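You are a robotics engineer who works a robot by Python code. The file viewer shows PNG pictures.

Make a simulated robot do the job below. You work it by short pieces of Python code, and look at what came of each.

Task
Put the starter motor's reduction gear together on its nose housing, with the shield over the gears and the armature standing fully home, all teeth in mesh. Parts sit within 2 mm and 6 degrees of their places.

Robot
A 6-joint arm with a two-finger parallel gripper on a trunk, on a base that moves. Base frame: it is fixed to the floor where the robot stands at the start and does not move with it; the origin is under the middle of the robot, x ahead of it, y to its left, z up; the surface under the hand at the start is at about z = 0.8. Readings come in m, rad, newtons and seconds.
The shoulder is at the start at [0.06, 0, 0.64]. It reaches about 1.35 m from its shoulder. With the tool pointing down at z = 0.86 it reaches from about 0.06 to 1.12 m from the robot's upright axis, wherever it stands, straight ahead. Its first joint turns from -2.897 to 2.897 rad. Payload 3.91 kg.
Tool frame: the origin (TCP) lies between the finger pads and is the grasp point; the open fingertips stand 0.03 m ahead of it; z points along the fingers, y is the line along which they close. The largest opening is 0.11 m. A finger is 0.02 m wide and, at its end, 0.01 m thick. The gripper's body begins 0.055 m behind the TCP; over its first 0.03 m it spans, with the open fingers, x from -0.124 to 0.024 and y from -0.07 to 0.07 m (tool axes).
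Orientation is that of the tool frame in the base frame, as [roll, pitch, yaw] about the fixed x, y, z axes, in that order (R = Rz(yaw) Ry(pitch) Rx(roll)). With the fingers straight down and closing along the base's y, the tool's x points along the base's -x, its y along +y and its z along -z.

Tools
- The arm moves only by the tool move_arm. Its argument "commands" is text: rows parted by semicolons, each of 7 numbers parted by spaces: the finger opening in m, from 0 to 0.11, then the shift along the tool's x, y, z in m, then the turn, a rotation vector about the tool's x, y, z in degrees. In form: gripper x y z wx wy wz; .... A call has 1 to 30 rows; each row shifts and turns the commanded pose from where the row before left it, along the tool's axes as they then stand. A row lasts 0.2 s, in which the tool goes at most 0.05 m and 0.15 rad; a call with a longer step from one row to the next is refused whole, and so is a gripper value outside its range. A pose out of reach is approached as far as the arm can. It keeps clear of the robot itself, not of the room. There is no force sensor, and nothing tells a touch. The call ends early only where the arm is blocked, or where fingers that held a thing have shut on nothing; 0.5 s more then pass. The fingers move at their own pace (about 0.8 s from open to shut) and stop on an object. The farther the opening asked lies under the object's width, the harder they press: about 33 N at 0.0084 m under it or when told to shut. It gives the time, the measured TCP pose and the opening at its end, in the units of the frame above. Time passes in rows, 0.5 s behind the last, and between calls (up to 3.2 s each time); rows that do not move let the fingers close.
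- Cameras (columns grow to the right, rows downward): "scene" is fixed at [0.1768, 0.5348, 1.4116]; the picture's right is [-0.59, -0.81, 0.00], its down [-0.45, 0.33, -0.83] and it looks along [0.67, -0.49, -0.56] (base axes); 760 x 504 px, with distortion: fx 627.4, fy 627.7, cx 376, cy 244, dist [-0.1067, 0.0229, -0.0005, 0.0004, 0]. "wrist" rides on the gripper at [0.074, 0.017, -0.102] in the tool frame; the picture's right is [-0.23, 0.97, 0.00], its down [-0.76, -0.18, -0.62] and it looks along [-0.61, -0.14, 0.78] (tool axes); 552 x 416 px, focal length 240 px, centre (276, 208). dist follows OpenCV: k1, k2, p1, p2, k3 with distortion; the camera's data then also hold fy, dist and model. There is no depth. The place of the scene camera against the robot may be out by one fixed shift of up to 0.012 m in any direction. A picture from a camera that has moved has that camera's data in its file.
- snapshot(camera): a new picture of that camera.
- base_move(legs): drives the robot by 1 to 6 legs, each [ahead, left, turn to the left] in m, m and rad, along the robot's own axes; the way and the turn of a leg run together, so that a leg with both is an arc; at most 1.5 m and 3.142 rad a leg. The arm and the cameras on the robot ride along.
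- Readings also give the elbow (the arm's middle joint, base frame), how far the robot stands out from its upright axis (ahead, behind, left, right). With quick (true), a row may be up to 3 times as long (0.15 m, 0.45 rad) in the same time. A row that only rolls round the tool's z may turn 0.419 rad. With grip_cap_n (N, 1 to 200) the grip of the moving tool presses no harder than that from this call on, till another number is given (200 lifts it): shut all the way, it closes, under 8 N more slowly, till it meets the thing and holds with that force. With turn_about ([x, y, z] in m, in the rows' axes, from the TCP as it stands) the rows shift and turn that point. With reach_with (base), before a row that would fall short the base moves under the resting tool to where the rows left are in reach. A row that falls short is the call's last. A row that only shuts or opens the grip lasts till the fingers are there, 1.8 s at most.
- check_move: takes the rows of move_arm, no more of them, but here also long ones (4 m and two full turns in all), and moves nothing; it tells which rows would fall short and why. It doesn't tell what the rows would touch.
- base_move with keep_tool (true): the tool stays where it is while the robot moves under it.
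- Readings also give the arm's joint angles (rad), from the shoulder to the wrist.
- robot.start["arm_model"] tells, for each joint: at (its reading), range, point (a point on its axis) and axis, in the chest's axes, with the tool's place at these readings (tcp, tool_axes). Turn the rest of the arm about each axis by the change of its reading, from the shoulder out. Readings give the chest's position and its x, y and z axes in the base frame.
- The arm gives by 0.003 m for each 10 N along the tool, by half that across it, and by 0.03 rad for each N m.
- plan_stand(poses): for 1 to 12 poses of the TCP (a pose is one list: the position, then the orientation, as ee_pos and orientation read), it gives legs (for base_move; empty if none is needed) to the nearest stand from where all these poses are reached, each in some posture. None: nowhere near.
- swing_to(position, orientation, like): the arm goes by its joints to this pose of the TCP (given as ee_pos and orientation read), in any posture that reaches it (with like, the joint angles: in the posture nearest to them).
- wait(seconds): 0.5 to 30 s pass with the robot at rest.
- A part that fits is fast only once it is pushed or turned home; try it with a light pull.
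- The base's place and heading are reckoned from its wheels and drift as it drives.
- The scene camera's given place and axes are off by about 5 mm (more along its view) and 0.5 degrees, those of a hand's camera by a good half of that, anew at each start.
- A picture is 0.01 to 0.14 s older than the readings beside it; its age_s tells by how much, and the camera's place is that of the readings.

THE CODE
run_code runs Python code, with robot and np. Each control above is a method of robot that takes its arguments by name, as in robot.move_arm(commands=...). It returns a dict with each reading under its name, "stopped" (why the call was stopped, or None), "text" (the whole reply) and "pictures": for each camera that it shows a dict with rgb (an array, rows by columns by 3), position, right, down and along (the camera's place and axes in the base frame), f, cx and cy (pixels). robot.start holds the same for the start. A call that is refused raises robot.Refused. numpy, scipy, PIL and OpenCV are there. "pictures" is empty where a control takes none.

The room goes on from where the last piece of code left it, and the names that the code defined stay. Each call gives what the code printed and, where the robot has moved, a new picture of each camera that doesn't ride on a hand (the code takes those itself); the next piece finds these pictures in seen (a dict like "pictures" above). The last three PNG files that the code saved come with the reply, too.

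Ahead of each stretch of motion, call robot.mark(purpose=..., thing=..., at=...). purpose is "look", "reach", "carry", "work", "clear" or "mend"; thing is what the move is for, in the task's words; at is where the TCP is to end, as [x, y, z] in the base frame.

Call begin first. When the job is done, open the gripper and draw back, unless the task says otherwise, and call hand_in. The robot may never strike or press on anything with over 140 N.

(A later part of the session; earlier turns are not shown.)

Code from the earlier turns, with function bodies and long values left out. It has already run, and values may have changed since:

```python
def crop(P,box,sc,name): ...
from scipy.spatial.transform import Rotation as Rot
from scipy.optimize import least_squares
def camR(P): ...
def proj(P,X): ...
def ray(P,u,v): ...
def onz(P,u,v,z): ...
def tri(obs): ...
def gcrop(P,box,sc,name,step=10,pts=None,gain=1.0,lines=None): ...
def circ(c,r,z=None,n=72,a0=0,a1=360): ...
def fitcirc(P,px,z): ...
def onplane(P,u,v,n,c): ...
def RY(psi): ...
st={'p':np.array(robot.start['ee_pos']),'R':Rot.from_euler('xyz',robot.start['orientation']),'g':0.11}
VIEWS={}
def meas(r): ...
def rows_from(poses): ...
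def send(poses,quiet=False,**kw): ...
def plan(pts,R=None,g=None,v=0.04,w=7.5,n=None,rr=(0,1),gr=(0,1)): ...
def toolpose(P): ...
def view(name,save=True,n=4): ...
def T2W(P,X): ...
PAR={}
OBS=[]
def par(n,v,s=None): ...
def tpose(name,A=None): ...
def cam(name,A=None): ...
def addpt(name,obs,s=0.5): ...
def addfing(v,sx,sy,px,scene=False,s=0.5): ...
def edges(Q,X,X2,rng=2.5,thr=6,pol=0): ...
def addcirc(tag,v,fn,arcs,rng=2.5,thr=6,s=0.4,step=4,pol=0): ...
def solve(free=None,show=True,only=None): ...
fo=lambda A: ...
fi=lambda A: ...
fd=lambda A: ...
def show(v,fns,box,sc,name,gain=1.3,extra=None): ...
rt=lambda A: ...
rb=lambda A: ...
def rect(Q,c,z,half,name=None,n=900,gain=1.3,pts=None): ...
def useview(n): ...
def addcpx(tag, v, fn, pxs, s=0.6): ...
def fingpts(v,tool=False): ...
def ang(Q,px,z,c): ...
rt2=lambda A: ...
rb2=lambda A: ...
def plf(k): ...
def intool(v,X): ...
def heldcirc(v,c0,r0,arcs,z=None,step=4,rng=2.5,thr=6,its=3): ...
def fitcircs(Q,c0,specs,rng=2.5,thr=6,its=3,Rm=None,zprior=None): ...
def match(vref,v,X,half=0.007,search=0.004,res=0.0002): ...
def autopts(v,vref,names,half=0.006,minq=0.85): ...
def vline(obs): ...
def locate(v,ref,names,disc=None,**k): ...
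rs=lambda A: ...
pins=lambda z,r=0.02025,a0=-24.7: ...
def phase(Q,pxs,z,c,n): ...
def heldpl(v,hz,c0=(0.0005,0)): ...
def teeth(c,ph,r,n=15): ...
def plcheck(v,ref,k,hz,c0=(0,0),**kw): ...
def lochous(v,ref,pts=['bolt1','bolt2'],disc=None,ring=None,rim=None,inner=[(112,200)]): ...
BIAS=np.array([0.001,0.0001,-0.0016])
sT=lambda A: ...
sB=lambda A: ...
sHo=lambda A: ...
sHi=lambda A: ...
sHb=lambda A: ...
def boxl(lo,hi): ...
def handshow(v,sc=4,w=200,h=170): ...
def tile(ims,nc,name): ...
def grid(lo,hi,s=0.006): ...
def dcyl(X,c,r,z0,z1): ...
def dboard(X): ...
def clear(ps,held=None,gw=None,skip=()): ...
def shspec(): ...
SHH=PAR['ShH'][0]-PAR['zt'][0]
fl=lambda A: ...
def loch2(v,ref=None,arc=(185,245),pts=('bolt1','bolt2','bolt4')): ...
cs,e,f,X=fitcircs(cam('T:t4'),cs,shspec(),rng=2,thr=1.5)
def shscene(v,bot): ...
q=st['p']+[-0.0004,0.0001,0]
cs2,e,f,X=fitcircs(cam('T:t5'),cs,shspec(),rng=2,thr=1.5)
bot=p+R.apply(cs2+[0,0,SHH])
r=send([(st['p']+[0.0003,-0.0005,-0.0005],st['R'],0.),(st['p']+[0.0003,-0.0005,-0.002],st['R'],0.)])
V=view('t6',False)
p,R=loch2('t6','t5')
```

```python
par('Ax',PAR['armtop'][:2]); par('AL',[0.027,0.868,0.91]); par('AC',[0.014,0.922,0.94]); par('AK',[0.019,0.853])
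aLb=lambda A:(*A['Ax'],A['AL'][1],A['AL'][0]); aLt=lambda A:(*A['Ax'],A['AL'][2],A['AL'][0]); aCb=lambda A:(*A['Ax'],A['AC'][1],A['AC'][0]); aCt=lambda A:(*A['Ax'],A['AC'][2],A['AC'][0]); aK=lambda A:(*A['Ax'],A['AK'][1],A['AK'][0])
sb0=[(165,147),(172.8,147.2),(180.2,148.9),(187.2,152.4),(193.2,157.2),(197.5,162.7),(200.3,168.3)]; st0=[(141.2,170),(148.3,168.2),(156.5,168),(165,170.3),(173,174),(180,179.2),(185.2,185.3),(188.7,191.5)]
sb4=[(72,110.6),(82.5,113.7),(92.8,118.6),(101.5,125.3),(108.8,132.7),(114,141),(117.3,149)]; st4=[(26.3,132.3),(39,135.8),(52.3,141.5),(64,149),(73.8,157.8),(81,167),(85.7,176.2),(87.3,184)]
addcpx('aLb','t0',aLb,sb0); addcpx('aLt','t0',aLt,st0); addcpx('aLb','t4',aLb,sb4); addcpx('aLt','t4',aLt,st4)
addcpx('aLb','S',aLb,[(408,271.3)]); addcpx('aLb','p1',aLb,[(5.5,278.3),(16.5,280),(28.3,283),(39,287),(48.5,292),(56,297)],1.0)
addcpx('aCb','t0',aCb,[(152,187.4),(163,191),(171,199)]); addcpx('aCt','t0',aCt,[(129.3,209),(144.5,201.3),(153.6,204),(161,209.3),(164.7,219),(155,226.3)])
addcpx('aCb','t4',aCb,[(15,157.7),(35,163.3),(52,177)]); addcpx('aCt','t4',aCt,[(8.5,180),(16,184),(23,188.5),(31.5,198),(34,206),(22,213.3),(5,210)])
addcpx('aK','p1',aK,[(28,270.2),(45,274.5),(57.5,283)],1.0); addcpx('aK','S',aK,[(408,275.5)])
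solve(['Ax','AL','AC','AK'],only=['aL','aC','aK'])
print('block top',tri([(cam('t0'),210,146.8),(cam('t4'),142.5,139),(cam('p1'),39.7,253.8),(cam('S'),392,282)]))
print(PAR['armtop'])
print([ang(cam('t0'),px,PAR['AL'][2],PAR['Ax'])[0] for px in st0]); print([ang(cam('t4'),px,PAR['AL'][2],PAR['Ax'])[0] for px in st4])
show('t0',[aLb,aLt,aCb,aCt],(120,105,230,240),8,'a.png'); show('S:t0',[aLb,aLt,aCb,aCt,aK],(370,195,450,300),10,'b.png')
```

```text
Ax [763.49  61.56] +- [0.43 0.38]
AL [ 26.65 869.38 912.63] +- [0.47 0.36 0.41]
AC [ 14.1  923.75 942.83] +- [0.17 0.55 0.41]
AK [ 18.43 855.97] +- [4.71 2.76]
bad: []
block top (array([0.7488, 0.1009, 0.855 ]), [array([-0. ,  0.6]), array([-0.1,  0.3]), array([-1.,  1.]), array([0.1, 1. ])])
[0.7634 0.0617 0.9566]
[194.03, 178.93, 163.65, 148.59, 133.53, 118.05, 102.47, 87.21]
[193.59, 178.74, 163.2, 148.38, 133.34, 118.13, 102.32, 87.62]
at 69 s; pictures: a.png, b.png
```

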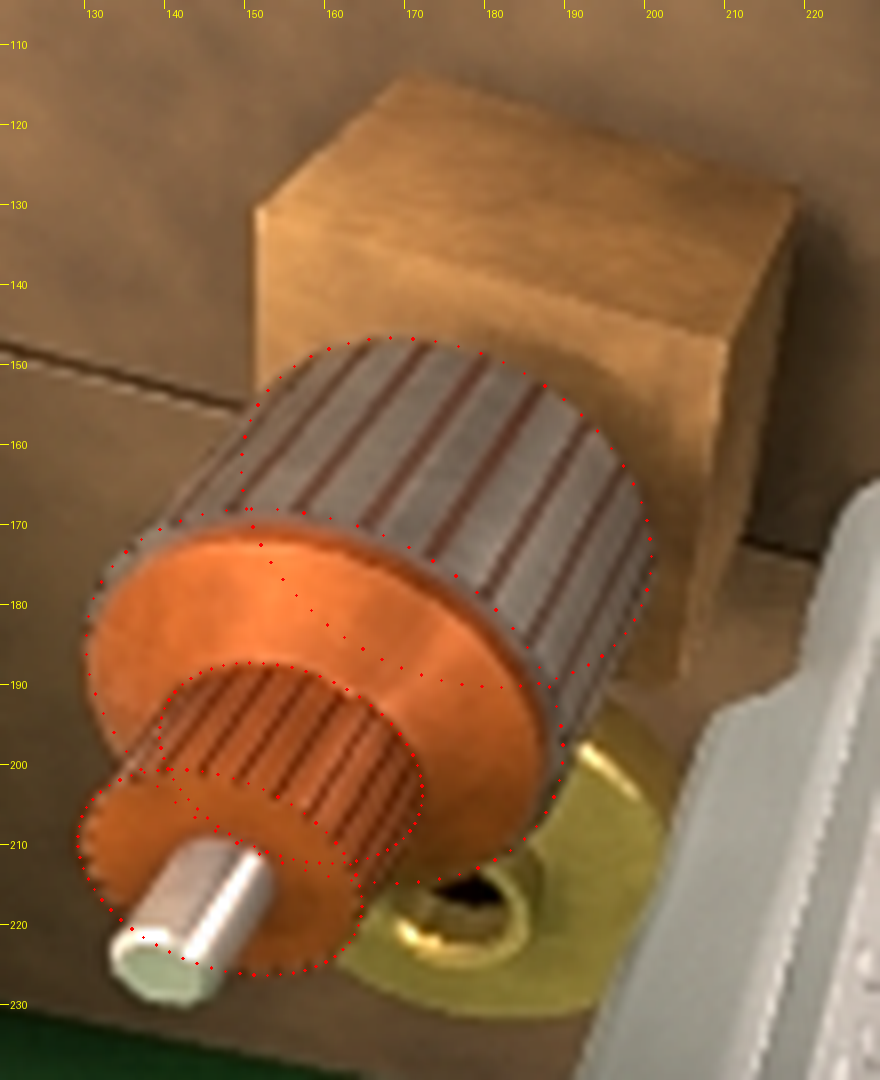

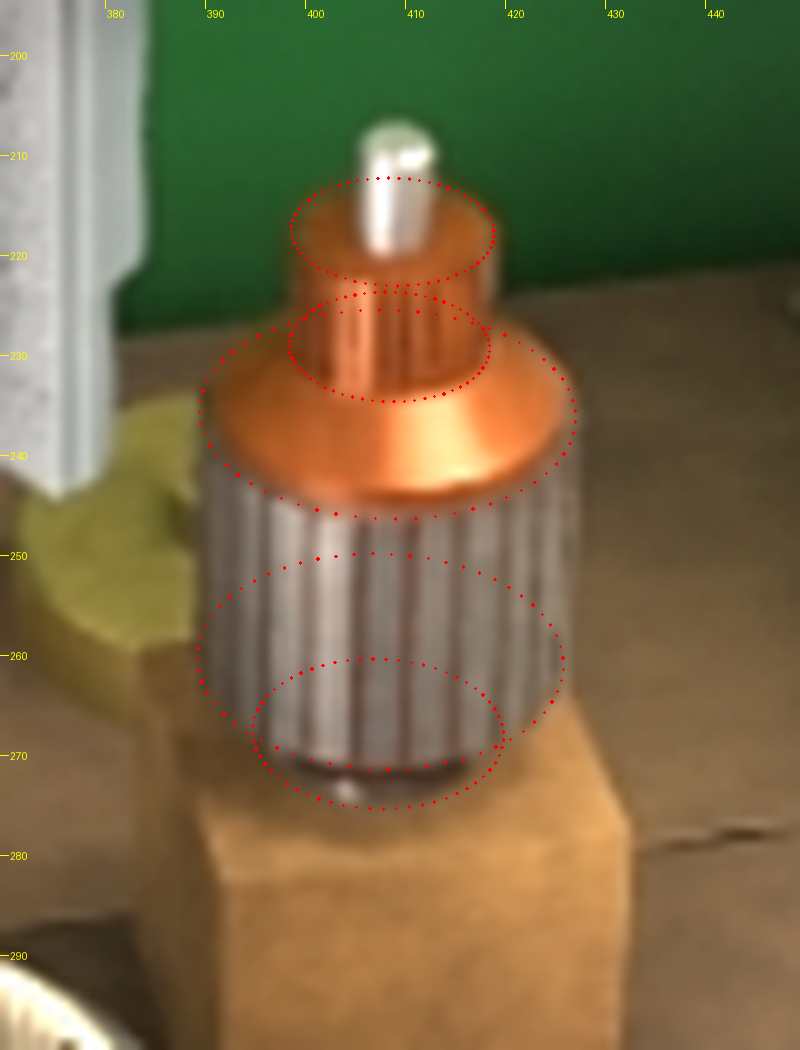

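```python
robot.mark(purpose='clear',thing='shield',at=[0.696,0.2017,0.942])
q=st['p']+[0,0.0004,0.0028]
r=send([(q,st['R'],0.044),(q,st['R'],0.044)])
ax=PAR['Ax']; t=np.r_[ax,0.9145]+BIAS
robot.mark(purpose='reach',thing='armature',at=[ax[0],ax[1],0.9145])
ps=plan([(*st['p'][:2],1.025),(t[0],t[1],1.035),(t[0],t[1],0.97),(t[0],t[1],t[2]+0.003)],g=0.076,gr=(0.08,0.4),v=0.033)+[(t,st['R'],0.076)]
clear(ps[1:])
r=send(ps)
V=view('u1')
```

```text
t 69.3 cmd [0.6961 0.202  0.9398] meas [0.6948 0.2046 0.941 ] err mm [-1.3  2.6  1.2] rot [-0.01  0.07 -0.18] g 0.0449 stopped None
13 {'back': (135.3, 'copper', 7), 'left': (82.6, 'copper', 0), 'board': (84.6, 'body', 12), 'armature': (8.9, 'body', 12), 'housing': (28.4, 'f', 0)}
t 72.5 cmd [0.7645 0.0617 0.9129] meas [0.7633 0.0635 0.9146] err mm [-1.2  1.8  1.7] rot [ 0.04  0.1  -0.01] g 0.0761 stopped None
u1 settled [0.7624 0.0621 0.9133] err mm [-2.1  0.4  0.4] rot [0.01 0.25 0.02] steady 5
at 72 s; pictures: scene, w.png
```

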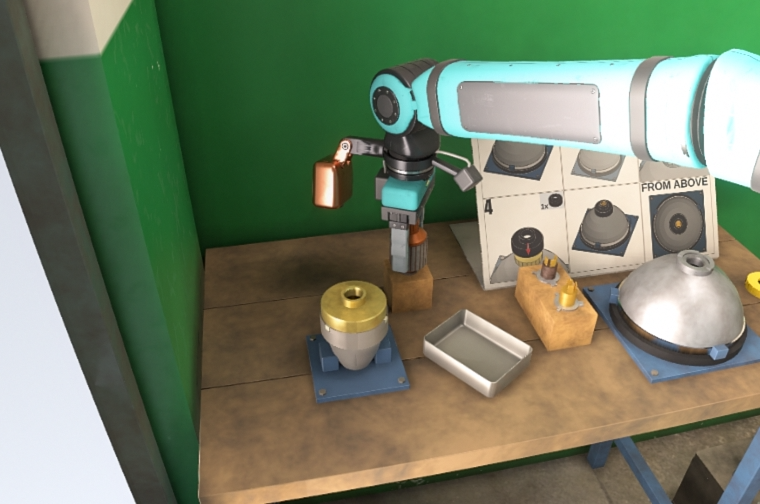

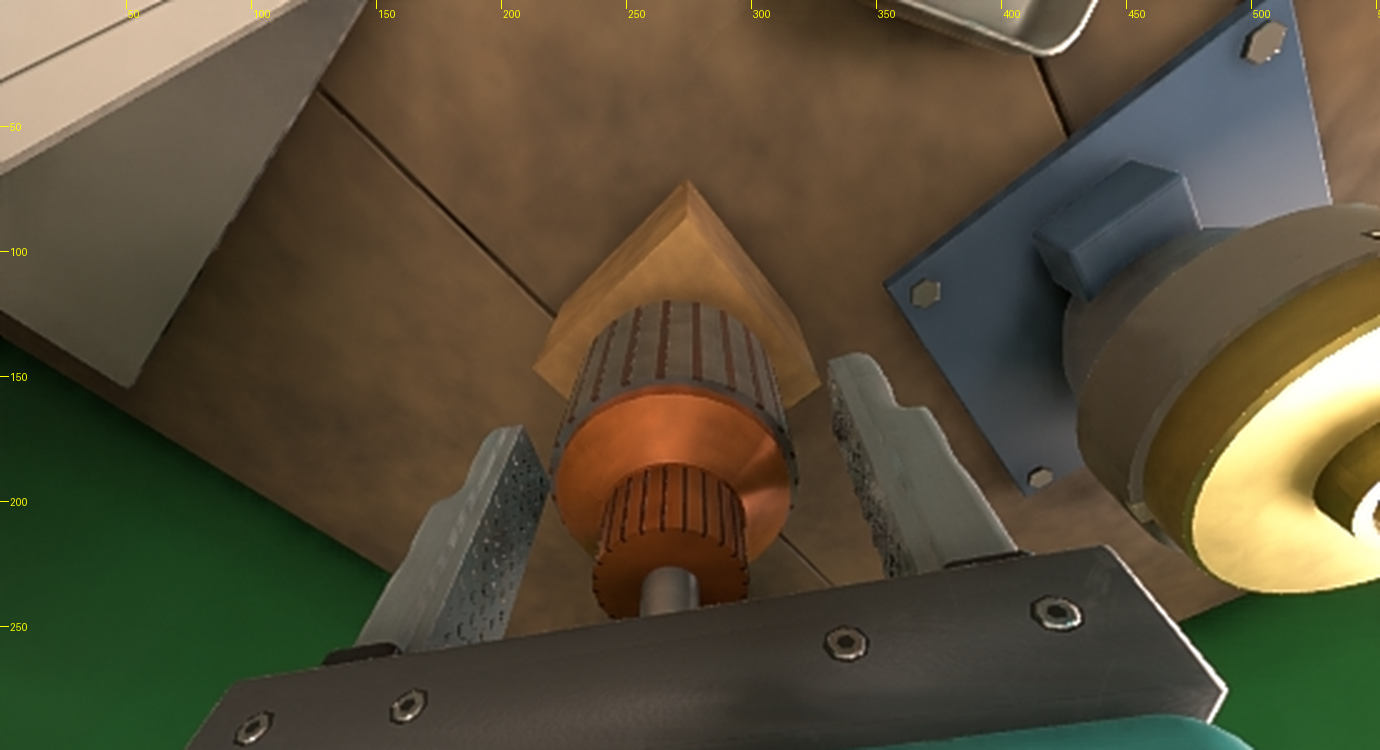

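```python
useview('u1'); addpt('bolt2',{'u1':(505.7,16)},0.7); addpt('bolt4',{'u1':(370,116.7)}); addpt('bolt3',{'u1':(416,190.7)}); solve(['e_u1'],show=False)
for it in range(3):
    addcirc('aLb','u1',aLb,[(175,260)],rng=2,thr=2); addcirc('aCb','u1',aCb,[(170,260)],rng=2,thr=3,step=10); addcirc('aCt','u1',aCt,[(-60,-20),(70,115)],rng=2,thr=3,step=8)
    solve(['e_u1','Ax','AL','AC'],show=it==2,only=['aL','aC','bolt'])
print('axis in tool',intool('u1',[*PAR['Ax'],PAR['AL'][2]]),intool('u1',[*PAR['Ax'],PAR['AL'][1]]))
show('u1',[aLb,aLt,aCb,aCt],(200,110,340,255),8,'a.png',gain=1.5)
c,e,f,X=fitcircs(cam('S:u1'),[*PAR['H'],0.8925],[(0.0412,0,[(110,200)],5),(0.0404,0.0162,[(-105,55)],5)],rng=2,thr=3); print('shield',c,e,f)
gcrop(cam('S:u1'),(310,265,400,355),11,'b.png',pts=proj(cam('S'),X))
```

```text
e_u1 [ 1.72  0.19  0.96 -0.84 -0.76 -1.55] +- [0.27 0.35 0.43 1.74 2.34 2.05]
Ax [763.7  61.4] +- [0.27 0.24]
AL [ 26.69 869.24 912.4 ] +- [0.26 0.33 0.35]
AC [ 14.04 923.4  942.56] +- [0.12 0.37 0.25]
bad: []
axis in tool [ 0.0008 -0.0005  0.0018] [ 0.0007 -0.0006  0.045 ]
shield [0.6889 0.207  0.8988] 0.31 1.0
at 72 s; pictures: a.png, b.png
```

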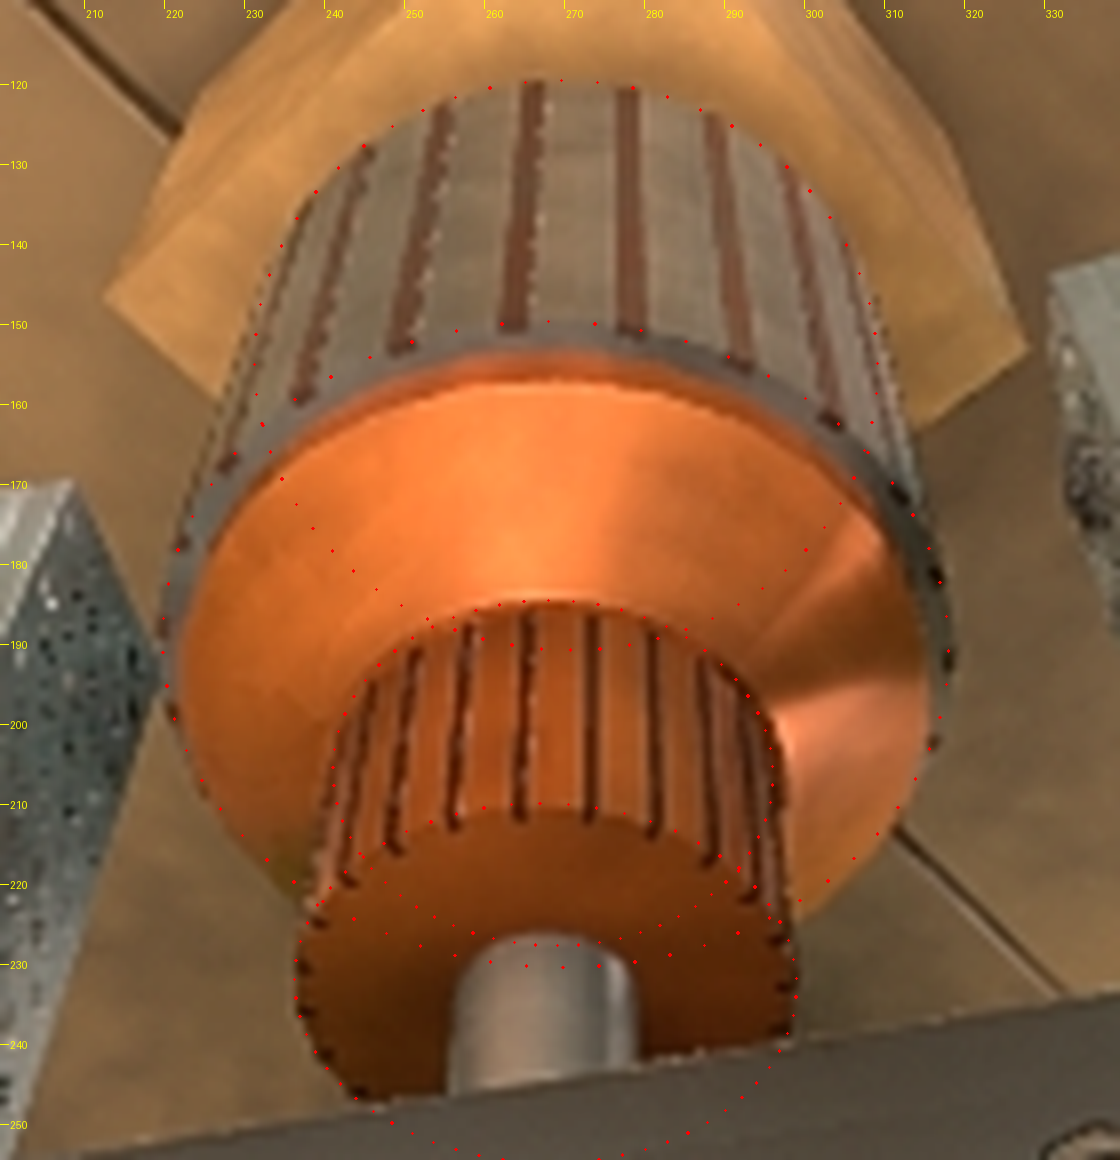

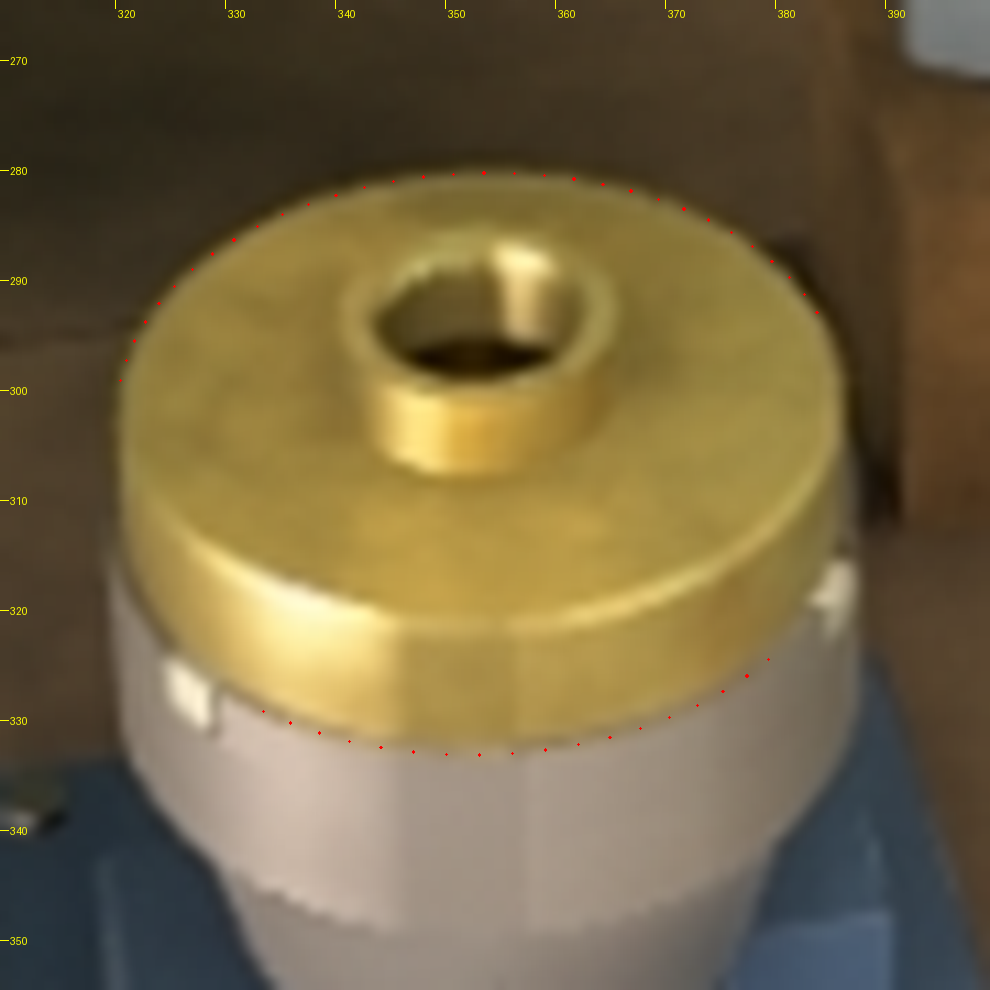

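```python
r=send([(st['p'],st['R'],0.062),(st['p'],st['R'],0.0)],grip_cap_n=50)
assert 0.047<r['gripper_width']<0.056
V=view('u2',False)
robot.mark(purpose='carry',thing='armature',at=[PAR['H'][0],PAR['H'][1],0.98])
r=send(plan([st['p']+[0,0,0.085]],v=0.014))
V=view('u3')
gcrop(V['scene'],(365,160,455,320),7,'a.png',gain=1.5)
```

```text
t 73.6 cmd [0.7645 0.0617 0.9129] meas [0.763  0.0635 0.9142] err mm [-1.5  1.8  1.3] rot [ 0.04  0.1  -0.01] g 0.0535 stopped None
u2 settled [0.762 0.062 0.913] err mm [-2.5  0.4  0.1] rot [-0.08  0.3   0.  ] steady 5
t 75.5 cmd [0.7645 0.0617 0.9979] meas [0.7638 0.0623 0.9991] err mm [-0.7  0.6  1.2] rot [ 0.06 -0.03 -0.01] g 0.0535 stopped None
u3 settled [0.7631 0.0617 0.9994] err mm [-1.4  0.   1.5] rot [ 0.11  0.01 -0.05] steady 5
at 76 s; pictures: scene, w.png, a.png
```

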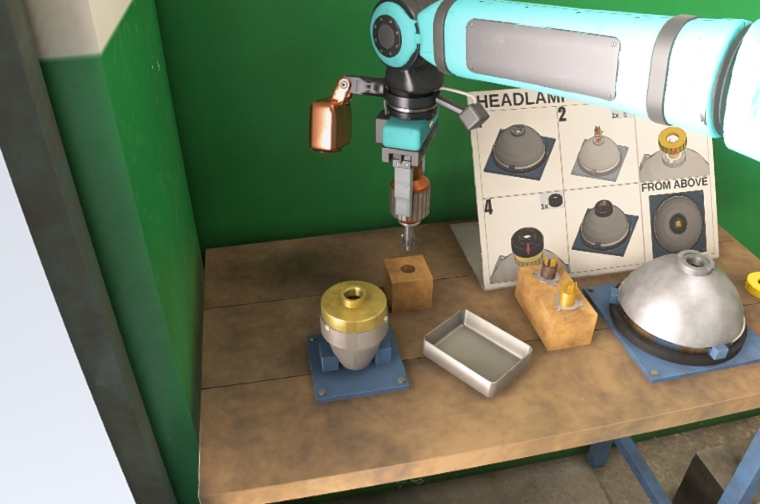

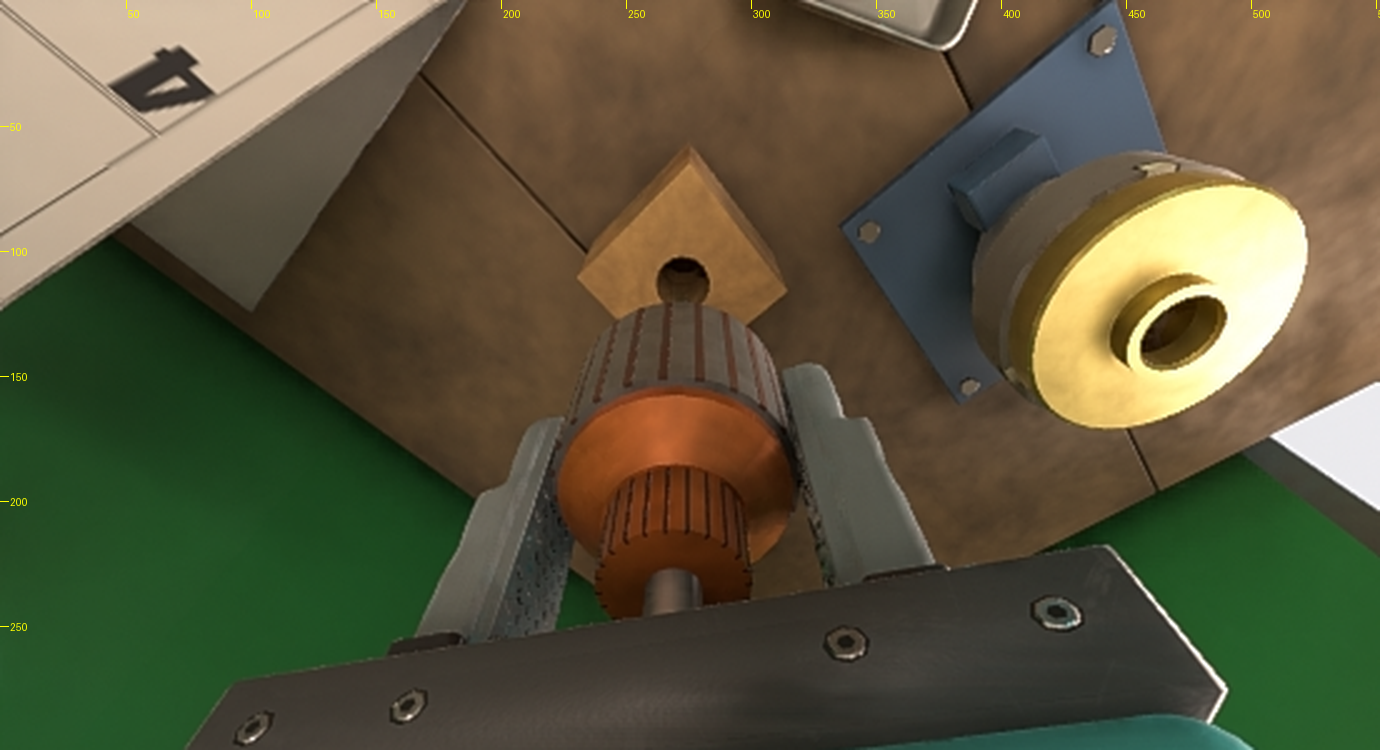

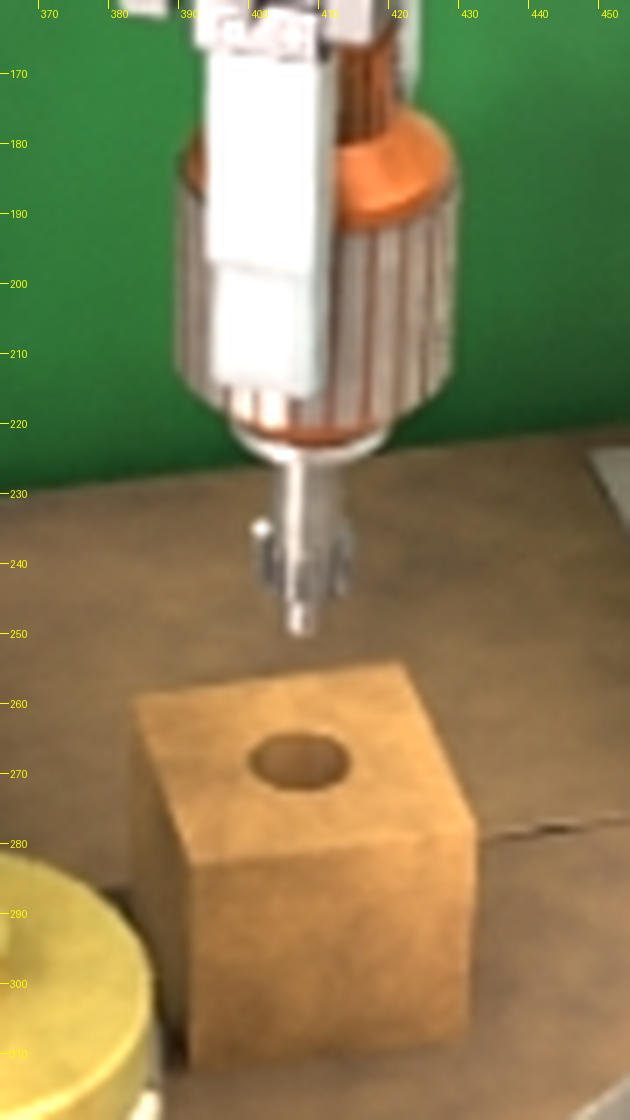

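```python
def avgscene(n=12):
    a=[robot.snapshot(camera='scene')['pictures']['scene']['rgb'].astype(float) for i in range(n)]; return np.mean(a,0)
VIEWS['u3']['scene']['rgb']=avgscene().round().astype(np.uint8)
useview('u3'); addpt('bolt2',{'u3':(440.6,16.2)},0.7); addpt('bolt4',{'u3':(347,92.2)}); addpt('bolt3',{'u3':(387.3,154.2)}); solve(['e_u3'],show=True,only=['bolt'])
def heldarm(v,x0=(0.0007,0,0.0018,0,0),tilt=True):
    Q=cam('T:'+v); top=PAR['AL'][2]
    specs=[(PAR['AL'][0],top-PAR['AL'][1],[(-40,45)],3),(PAR['AC'][0],top-PAR['AC'][1],[(-40,50)],6),(PAR['AC'][0],top-PAR['AC'][2],[(95,135),(-122,-78)],4)]
    T=[];RR=[];DZ=[]
    for r0,dz,arcs,step in specs:
        t=np.radians(np.concatenate([np.arange(a,b,step) for a,b in arcs])); T+=list(t); RR+=[r0]*len(t); DZ+=[dz]*len(t)
    T,RR,DZ=map(np.array,(T,RR,DZ)); x=np.array(x0,float)
    X=lambda x,o=0:x[:3]+Rot.from_rotvec([x[3],x[4],0]).apply(np.stack([RR*np.cos(T+o),RR*np.sin(T+o),DZ],1))
    for it in range(3):
        e,idx,n=edges(Q,X(x),X(x,.01),2,2)
        s=least_squares(lambda x:np.r_[((proj(Q,X(x)[idx])-e)*n[idx]).sum(1),x[3:]*(20 if tilt else 1e4)],x,loss='soft_l1',f_scale=0.4,x_scale=0.001); x=s.x
    print(v,'arm in tool mm',np.round(x[:3]*1000,2),'tilt deg',np.round(np.degrees(x[3:]),2),round(float(np.sqrt(np.mean(s.fun**2))),2)); return x
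for v in ['u1','u2','u3']: xa=heldarm(v)
p,R=tpose('u3'); top=p+R.apply(xa[:3]); print('core top',top)
Q=cam('S:u3')
for dz in (0.0432,0.0574,0.08,0.085,0.09,0.095,0.1,0.105,0.11): print(dz,proj(Q,top-[0,0,dz]))
gcrop(Q,(390,215,425,255),28,'a.png',step=2,gain=1.5)
print('view dir',np.degrees(np.arctan2(*(Q['position']-top)[[1,0]])), (np.linalg.norm(Q['position']-top))/627)
```

```text
e_u3 [ 0.52 -0.07 -0.46 -0.68 -1.56 -0.34] +- [0.63 0.66 0.87 2.56 2.79 2.57]
bad: []
u1 arm in tool mm [ 0.86 -0.51  1.91] tilt deg [ 0.16 -0.27] 0.34
u2 arm in tool mm [ 0.66 -0.08  1.28] tilt deg [ 0.44 -0.42] 0.47
u3 arm in tool mm [0.59 0.12 1.44] tilt deg [-0.16 -0.45] 0.45
core top [0.7631 0.0614 0.9975]
0.0432 [[409.2656 210.6243]]
0.0574 [[409.0123 219.3318]]
0.08 [[408.616  232.8695]]
0.085 [[408.5294 235.8124]]
0.09 [[408.4433 238.7367]]
0.095 [[408.3576 241.6425]]
0.1 [[408.2722 244.5301]]
0.105 [[408.1873 247.3994]]
0.11 [[408.1028 250.2507]]
view dir 140.58423507557805 0.0013499998712229535
at 76 s; pictures: a.png
```

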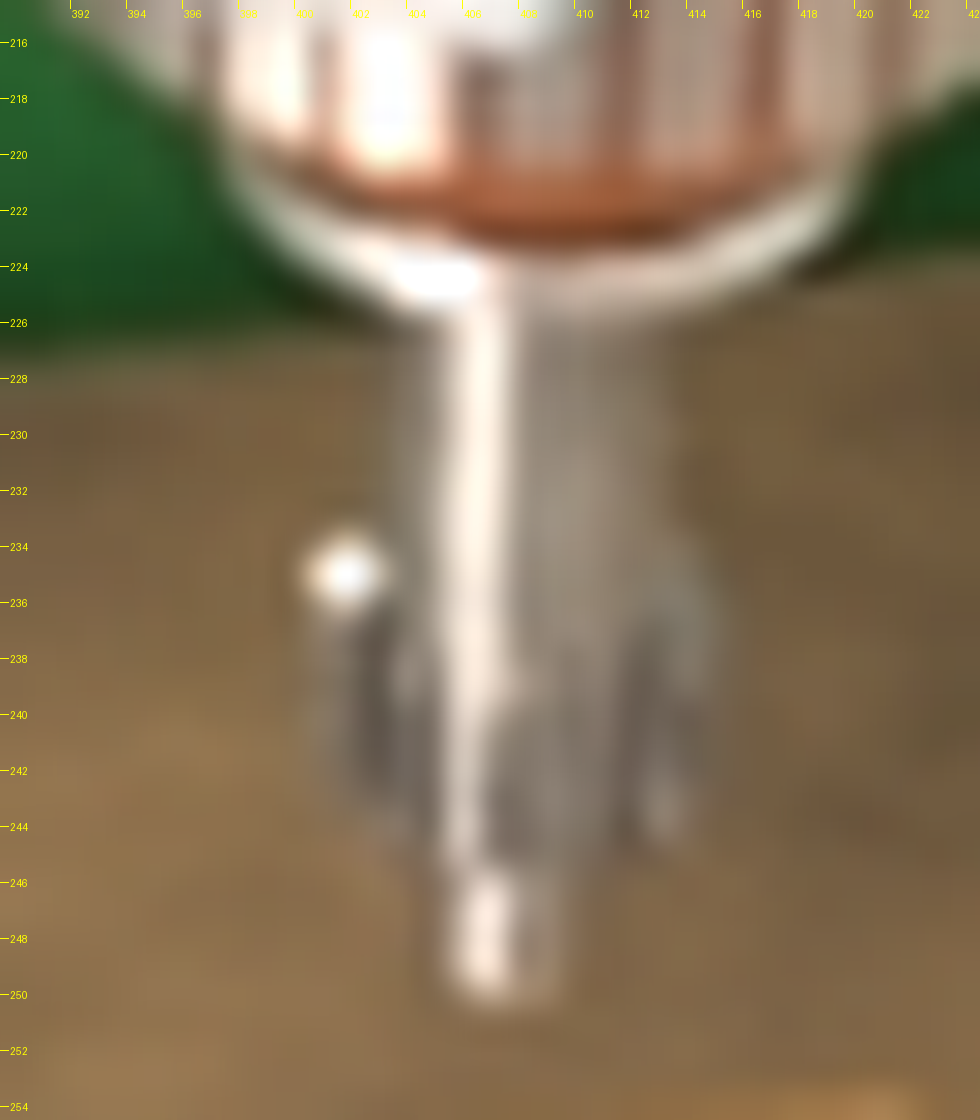

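```python
Rn=RY(37)*Rot.from_rotvec([0.1,0.3,0],degrees=True)
tipT=np.array([0.0,0.0003,0.110]); t=np.r_[PAR['H'],0]-Rn.apply(tipT)*[1,1,0]+BIAS+[-0.0001,0.0,0]
ps=plan([(0.752,0.088,1.055),(t[0],t[1],1.07),(t[0],t[1],1.027)],Rn,v=0.025)+[(np.array([t[0],t[1],z]),Rn,0.) for z in (1.023,1.021)]
for q,R_,g in ps:
    tp=q+R_.apply(tipT); print(round(np.linalg.norm(tp[:2]-PAR['H'])*1000,1),round(tp[2],4),end=' | ')
r=send(ps)
V=view('u4'); V['scene']['rgb']=avgscene().round().astype(np.uint8)
gcrop(V['scene'],(330,255,375,310),20,'a.png',step=2,gain=1.3)
```

```text
153.1 0.894 | 145.7 0.9056 | 132.4 0.9212 | 113.4 0.936 | 91.7 0.9462 | 68.4 0.9519 | 44.4 0.9536 | 20.8 0.9496 | 5.2 0.9368 | 1.1 0.9239 | 0.9 0.917 | 0.9 0.913 | 0.9 0.911 | t 78.9 cmd [0.6974 0.2029 1.021 ] meas [0.6946 0.2041 1.022 ] err mm [-2.8  1.2  1. ] rot [ 0.08 -0.1   0.05] g 0.0535 stopped None
u4 settled [0.6944 0.2041 1.0231] err mm [-3.   1.2  2.1] rot [ 0.05 -0.04 -0.07] steady 5
at 79 s; pictures: scene, w.png, a.png
```

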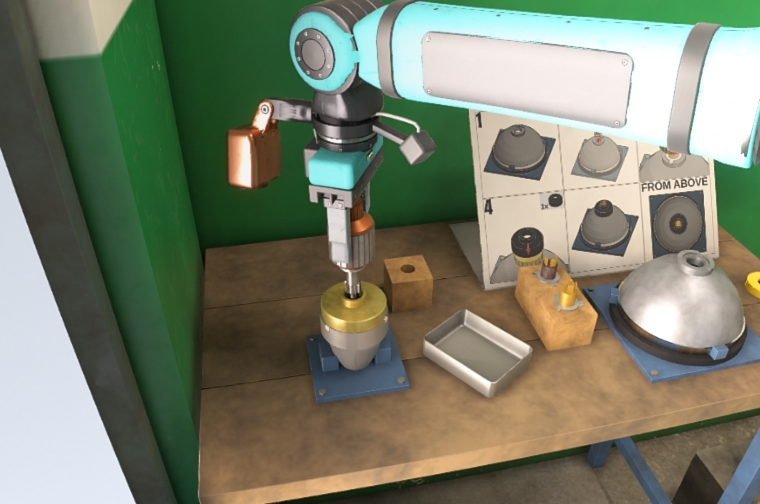

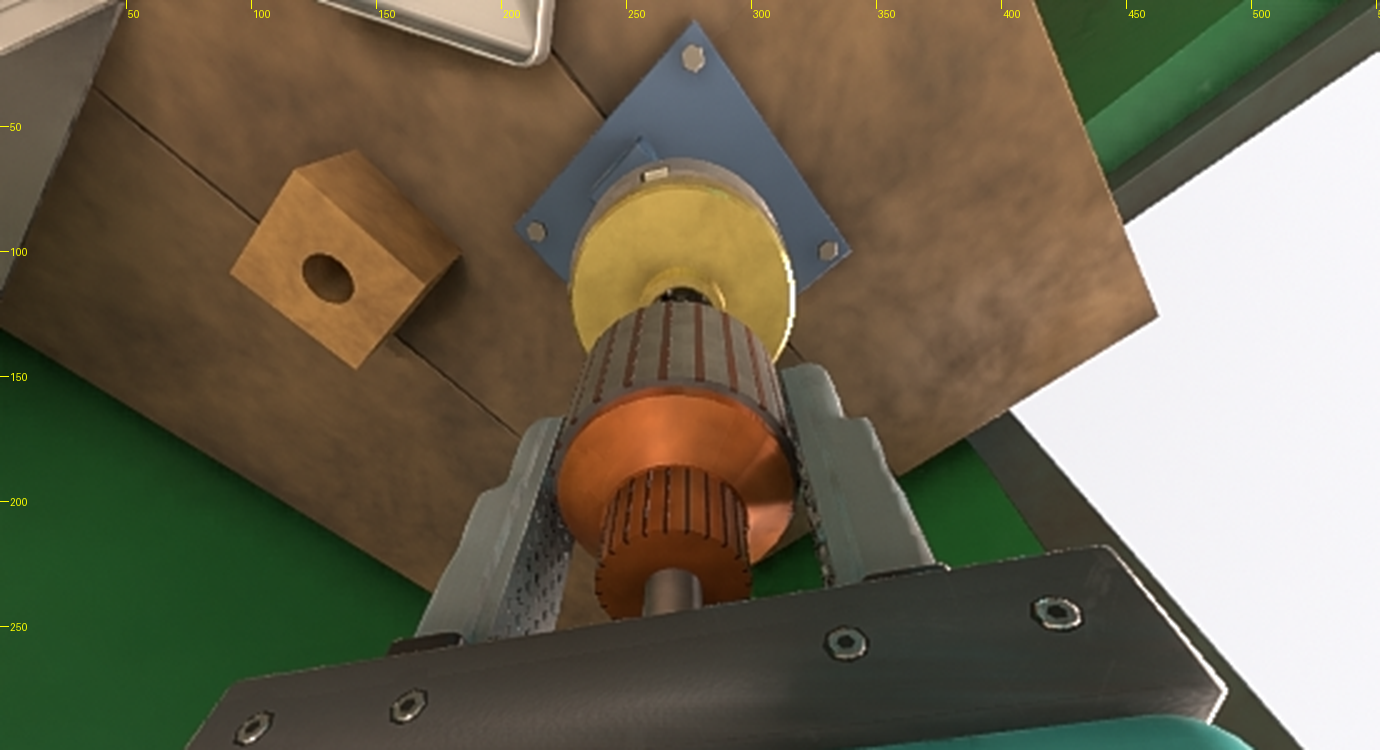

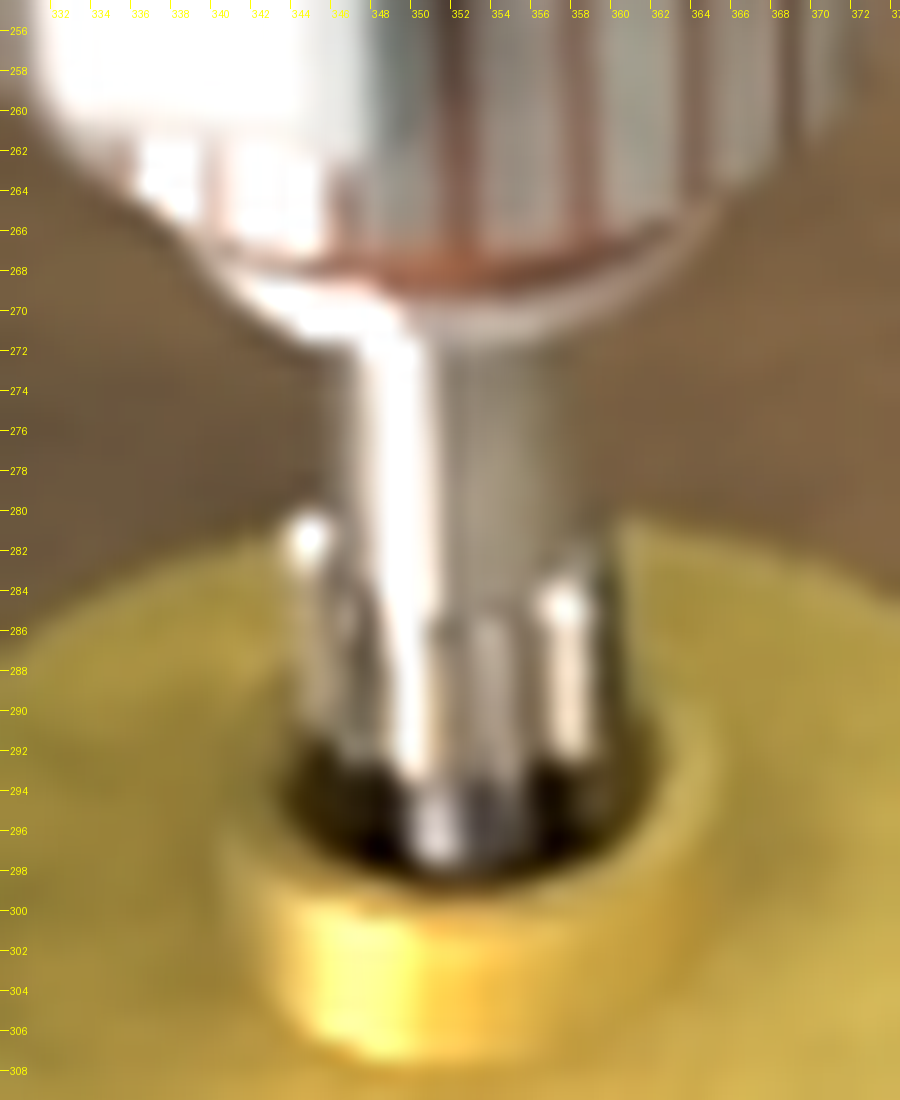

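```python
V['rgb']=np.mean([robot.snapshot(camera='wrist')['pictures']['wrist']['rgb'].astype(float) for i in range(12)],0).round().astype(np.uint8)
p,R=loch2('u4','t4')
xa=heldarm('u4',xa)
def armpt(v,x,dz):
    p,R=tpose(v); return p+R.apply(x[:3]+Rot.from_rotvec([x[3]-0.0012,x[4]+0.0016,0]).apply([0,0,dz]))
# seated shield from u3 and u4
shw=lambda arcsT,arcsH:[(PAR['ShT'][1],0,arcsT,4),(PAR['ShH'][2],0.011,arcsH,10)]
c3_,e,f,X=fitcircs(cam('u3'),[*PAR['H'],0.9088],shw([(30,130)],[(200,330)]),rng=2,thr=3,zprior=(0.9088,0.0003)); print('shield u3',c3_,e,f)
c4_,e,f,X=fitcircs(cam('u4'),[*PAR['H'],0.9088],[(0.0412,-0.0014,[(100,150),(285,335)],4),(0.0412,-0.0164,[(185,250)],4),(PAR['ShH'][2],0.011,[(175,260)],10)],rng=2,thr=3,zprior=(0.9088,0.0001)); print('shield u4',c4_,e,f)
for dz in (0.096,0.108): q=armpt('u4',xa,dz); print(q,'off',(PAR['H']-q[:2])*1000, proj(cam('S'),q))
sunb=armpt('u4',xa,0.094)
gcrop(cam('u4'),(252,100,296,128),28,'a.png',step=2,gain=3.0,pts=proj(cam('u4'),teeth(sunb,5.8,0.0103,12)))
show('S:u4',[],(335,270,370,305),28,'b.png',gain=1.0,extra=np.r_[teeth(sunb,5.8,0.0103,12),teeth(sunb+[0,0,0.008],5.8,0.0103,12)])
show('u4',[fl],(215,55,330,160),9,'c.png',gain=1.0,extra=X)
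```

```text
bolt1 [330.9  99.7] 0.91; bolt2 [276.7  22.9] 0.93; bolt4 [214.4  91.8] 0.95; 
e_u4 [ 1.16 -0.42  0.1  -0.53 -2.2   0.22] +- [0.48 0.46 0.76 2.36 2.58 2.24]
bad: [('sT@r3', 1.4), ('sHo@r3', 1.7)]
u4 true [0.6956 0.2037 1.0232] -cmd mm [-1.87  0.78  2.21] [ 0.02 -0.17 -0.06]
u4 arm in tool mm [ 0.45 -0.09  1.71] tilt deg [-0.02 -0.08] 0.5
shield u3 [0.6977 0.2029 0.9088] 1.09 0.76
shield u4 [0.6956 0.2039 0.9088] 0.64 0.92
[0.6951 0.203  0.9255] off [ 0.8768 -0.4929] [[352.7176 289.9959]]
[0.6951 0.203  0.9135] off [ 0.893  -0.4551] [[353.0064 297.5786]]
at 79 s; pictures: a.png, b.png, c.png
```

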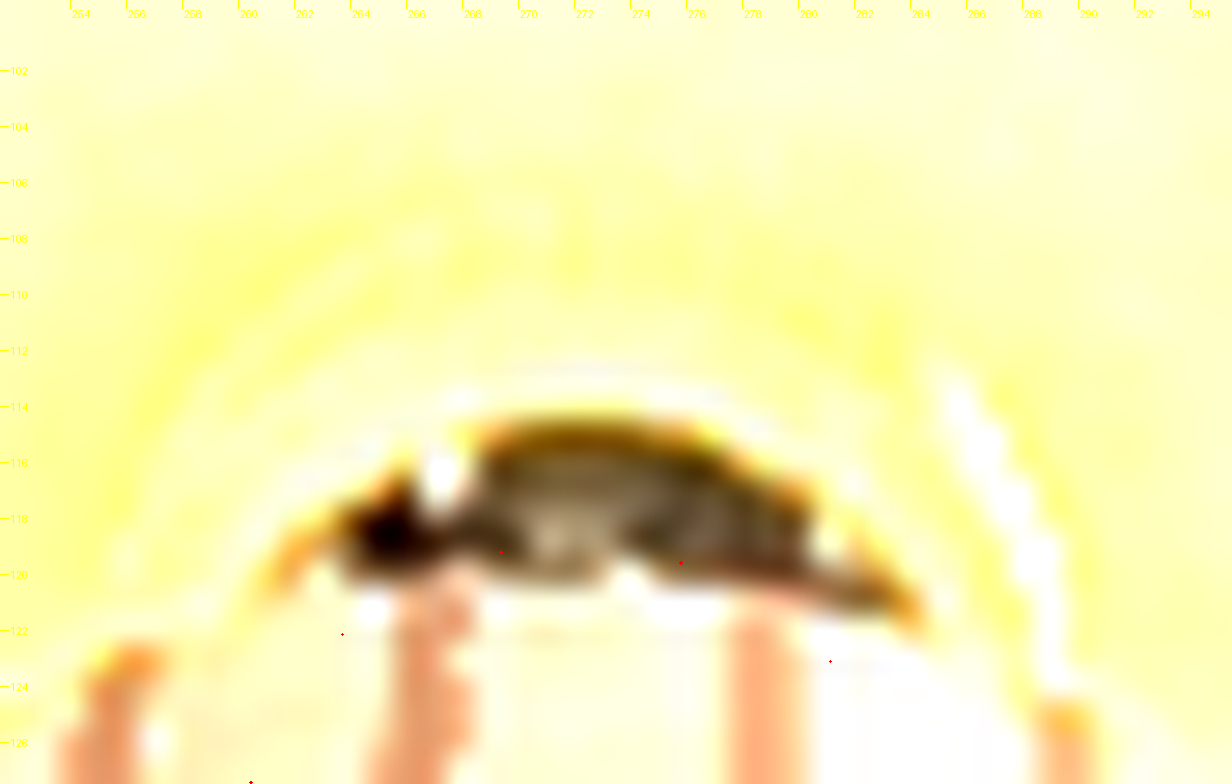

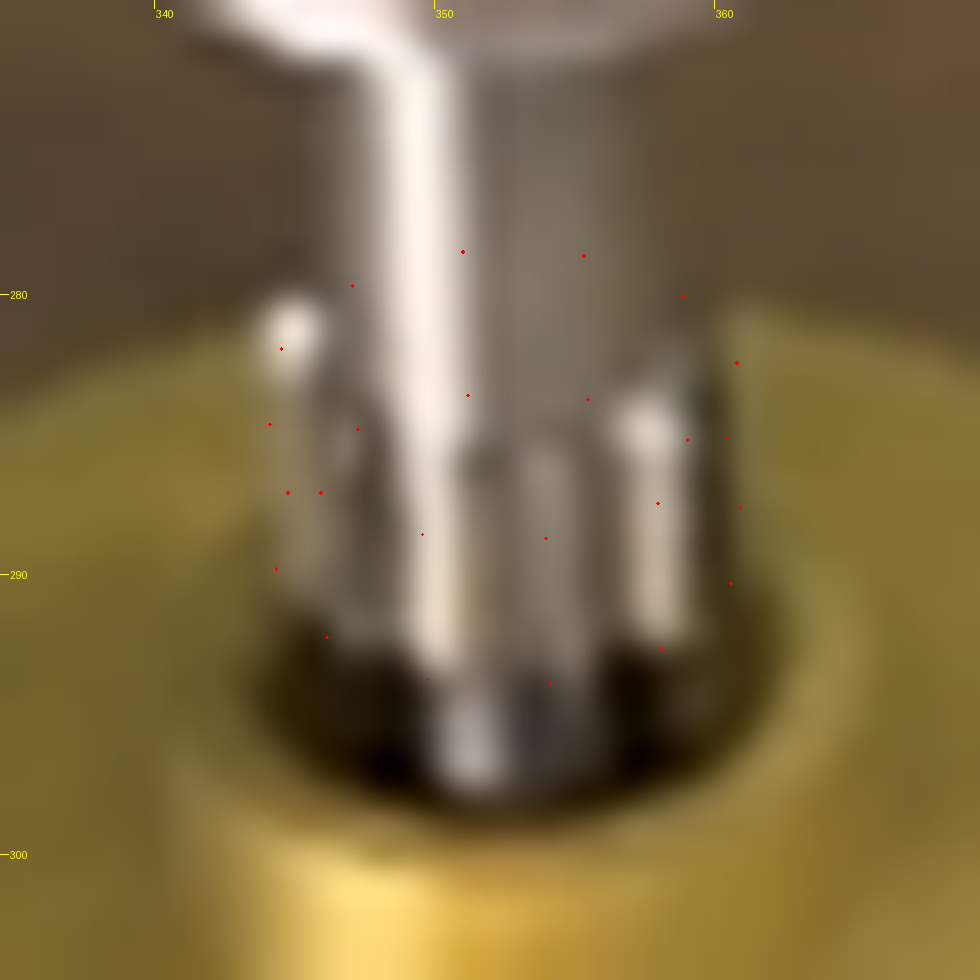

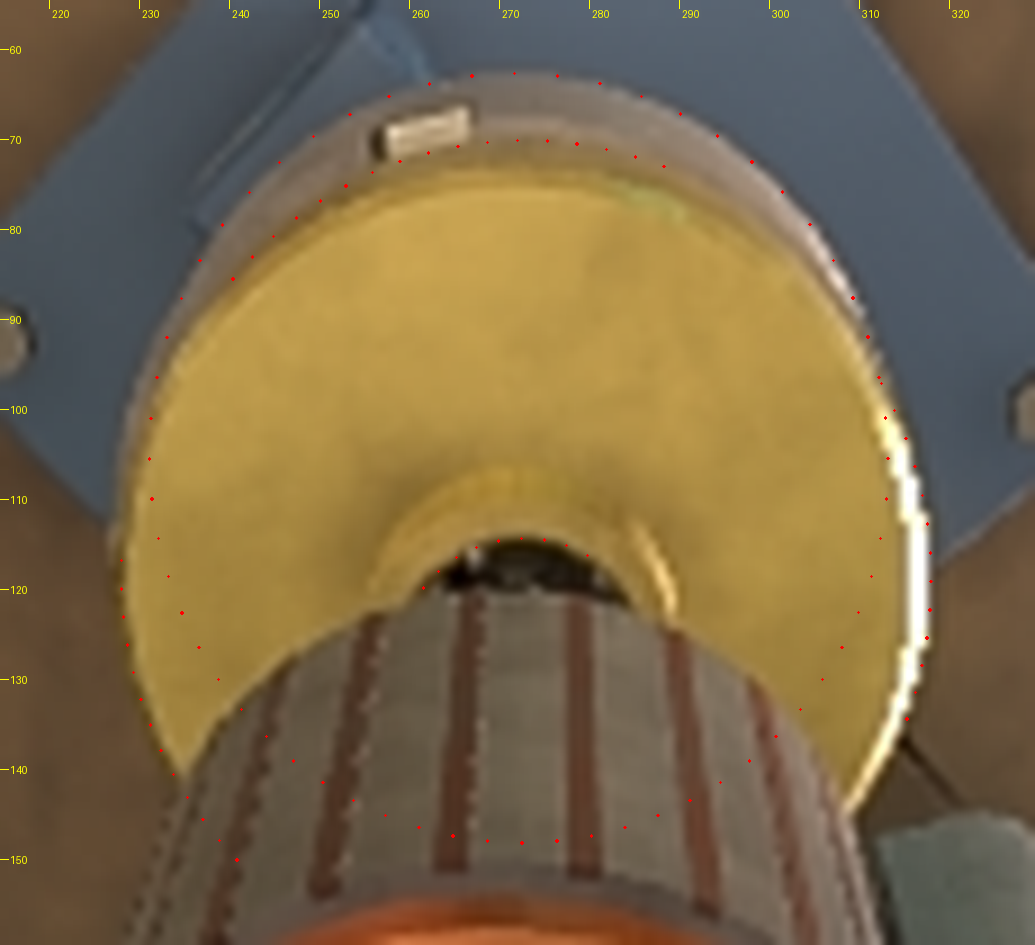

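```python
def yaw(R,a): return Rot.from_euler('z',a,degrees=True)*R
R0a=st['R']; q=st['p']+[0.0005,-0.0002,0]; z0=q[2]
r=send([(q+[0,0,-z],yaw(R0a,a),0.) for z,a in ((0.0015,-1.5),(0.0035,-3.2),(0.0055,-4.5),(0.0075,-4.5),(0.010,-4.5))])
if r['ee_pos'][2]-st['p'][2]<0.0032:
    r=send([(q+[0,0,-z],st['R'],0.) for z in (0.0135,0.018,0.0225,0.025)])
V=view('u5',False); p,R=loch2('u5','u4'); xa=heldarm('u5',xa)
for dz in (0.096,0.108): q_=armpt('u5',xa,dz); print(q_,'off',(PAR['H']-q_[:2])*1000)
gcrop(V['scene'],(310,240,400,345),10,'a.png'); gcrop(V,(205,55,340,175),8,'b.png')
```

```text
t 80.3 cmd [0.6979 0.2027 1.011 ] meas [0.6968 0.2035 1.0116] err mm [-1.1  0.8  0.6] rot [-0.05  0.09 -0.09] g 0.0535 stopped None
t 81.5 cmd [0.6979 0.2027 0.996 ] meas [0.696  0.2053 0.997 ] err mm [-1.9  2.6  1. ] rot [-0.05  0.09 -0.09] g 0.0535 stopped None
u5 settled [0.6966 0.2032 0.996 ] err mm [-1.4  0.5  0. ] rot [-0.09  0.15  0.07] steady 5
bolt1 [336.3 100.4] 0.91; bolt2 [271.9  22.3] 0.94; bolt4 [211.8 101.8] 0.78; 
e_u5 [ 0.67 -0.02  1.27  0.17 -1.57  0.15] +- [0.39 0.4  0.89 2.4  2.41 2.23]
bad: [('sT@r3', 1.4), ('sHo@r3', 1.7)]
u5 true [0.6972 0.2032 0.9973] -cmd mm [-0.68  0.48  1.28] [-0.08  0.06  0.08]
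u5 arm in tool mm [ 0.58 -0.05  1.51] tilt deg [ 0.17 -0.31] 0.31
[0.6967 0.2023 0.8998] off [-0.7443  0.2055]
[0.6967 0.2023 0.8878] off [-0.7409  0.2665]
at 82 s; pictures: scene, a.png, b.png
```

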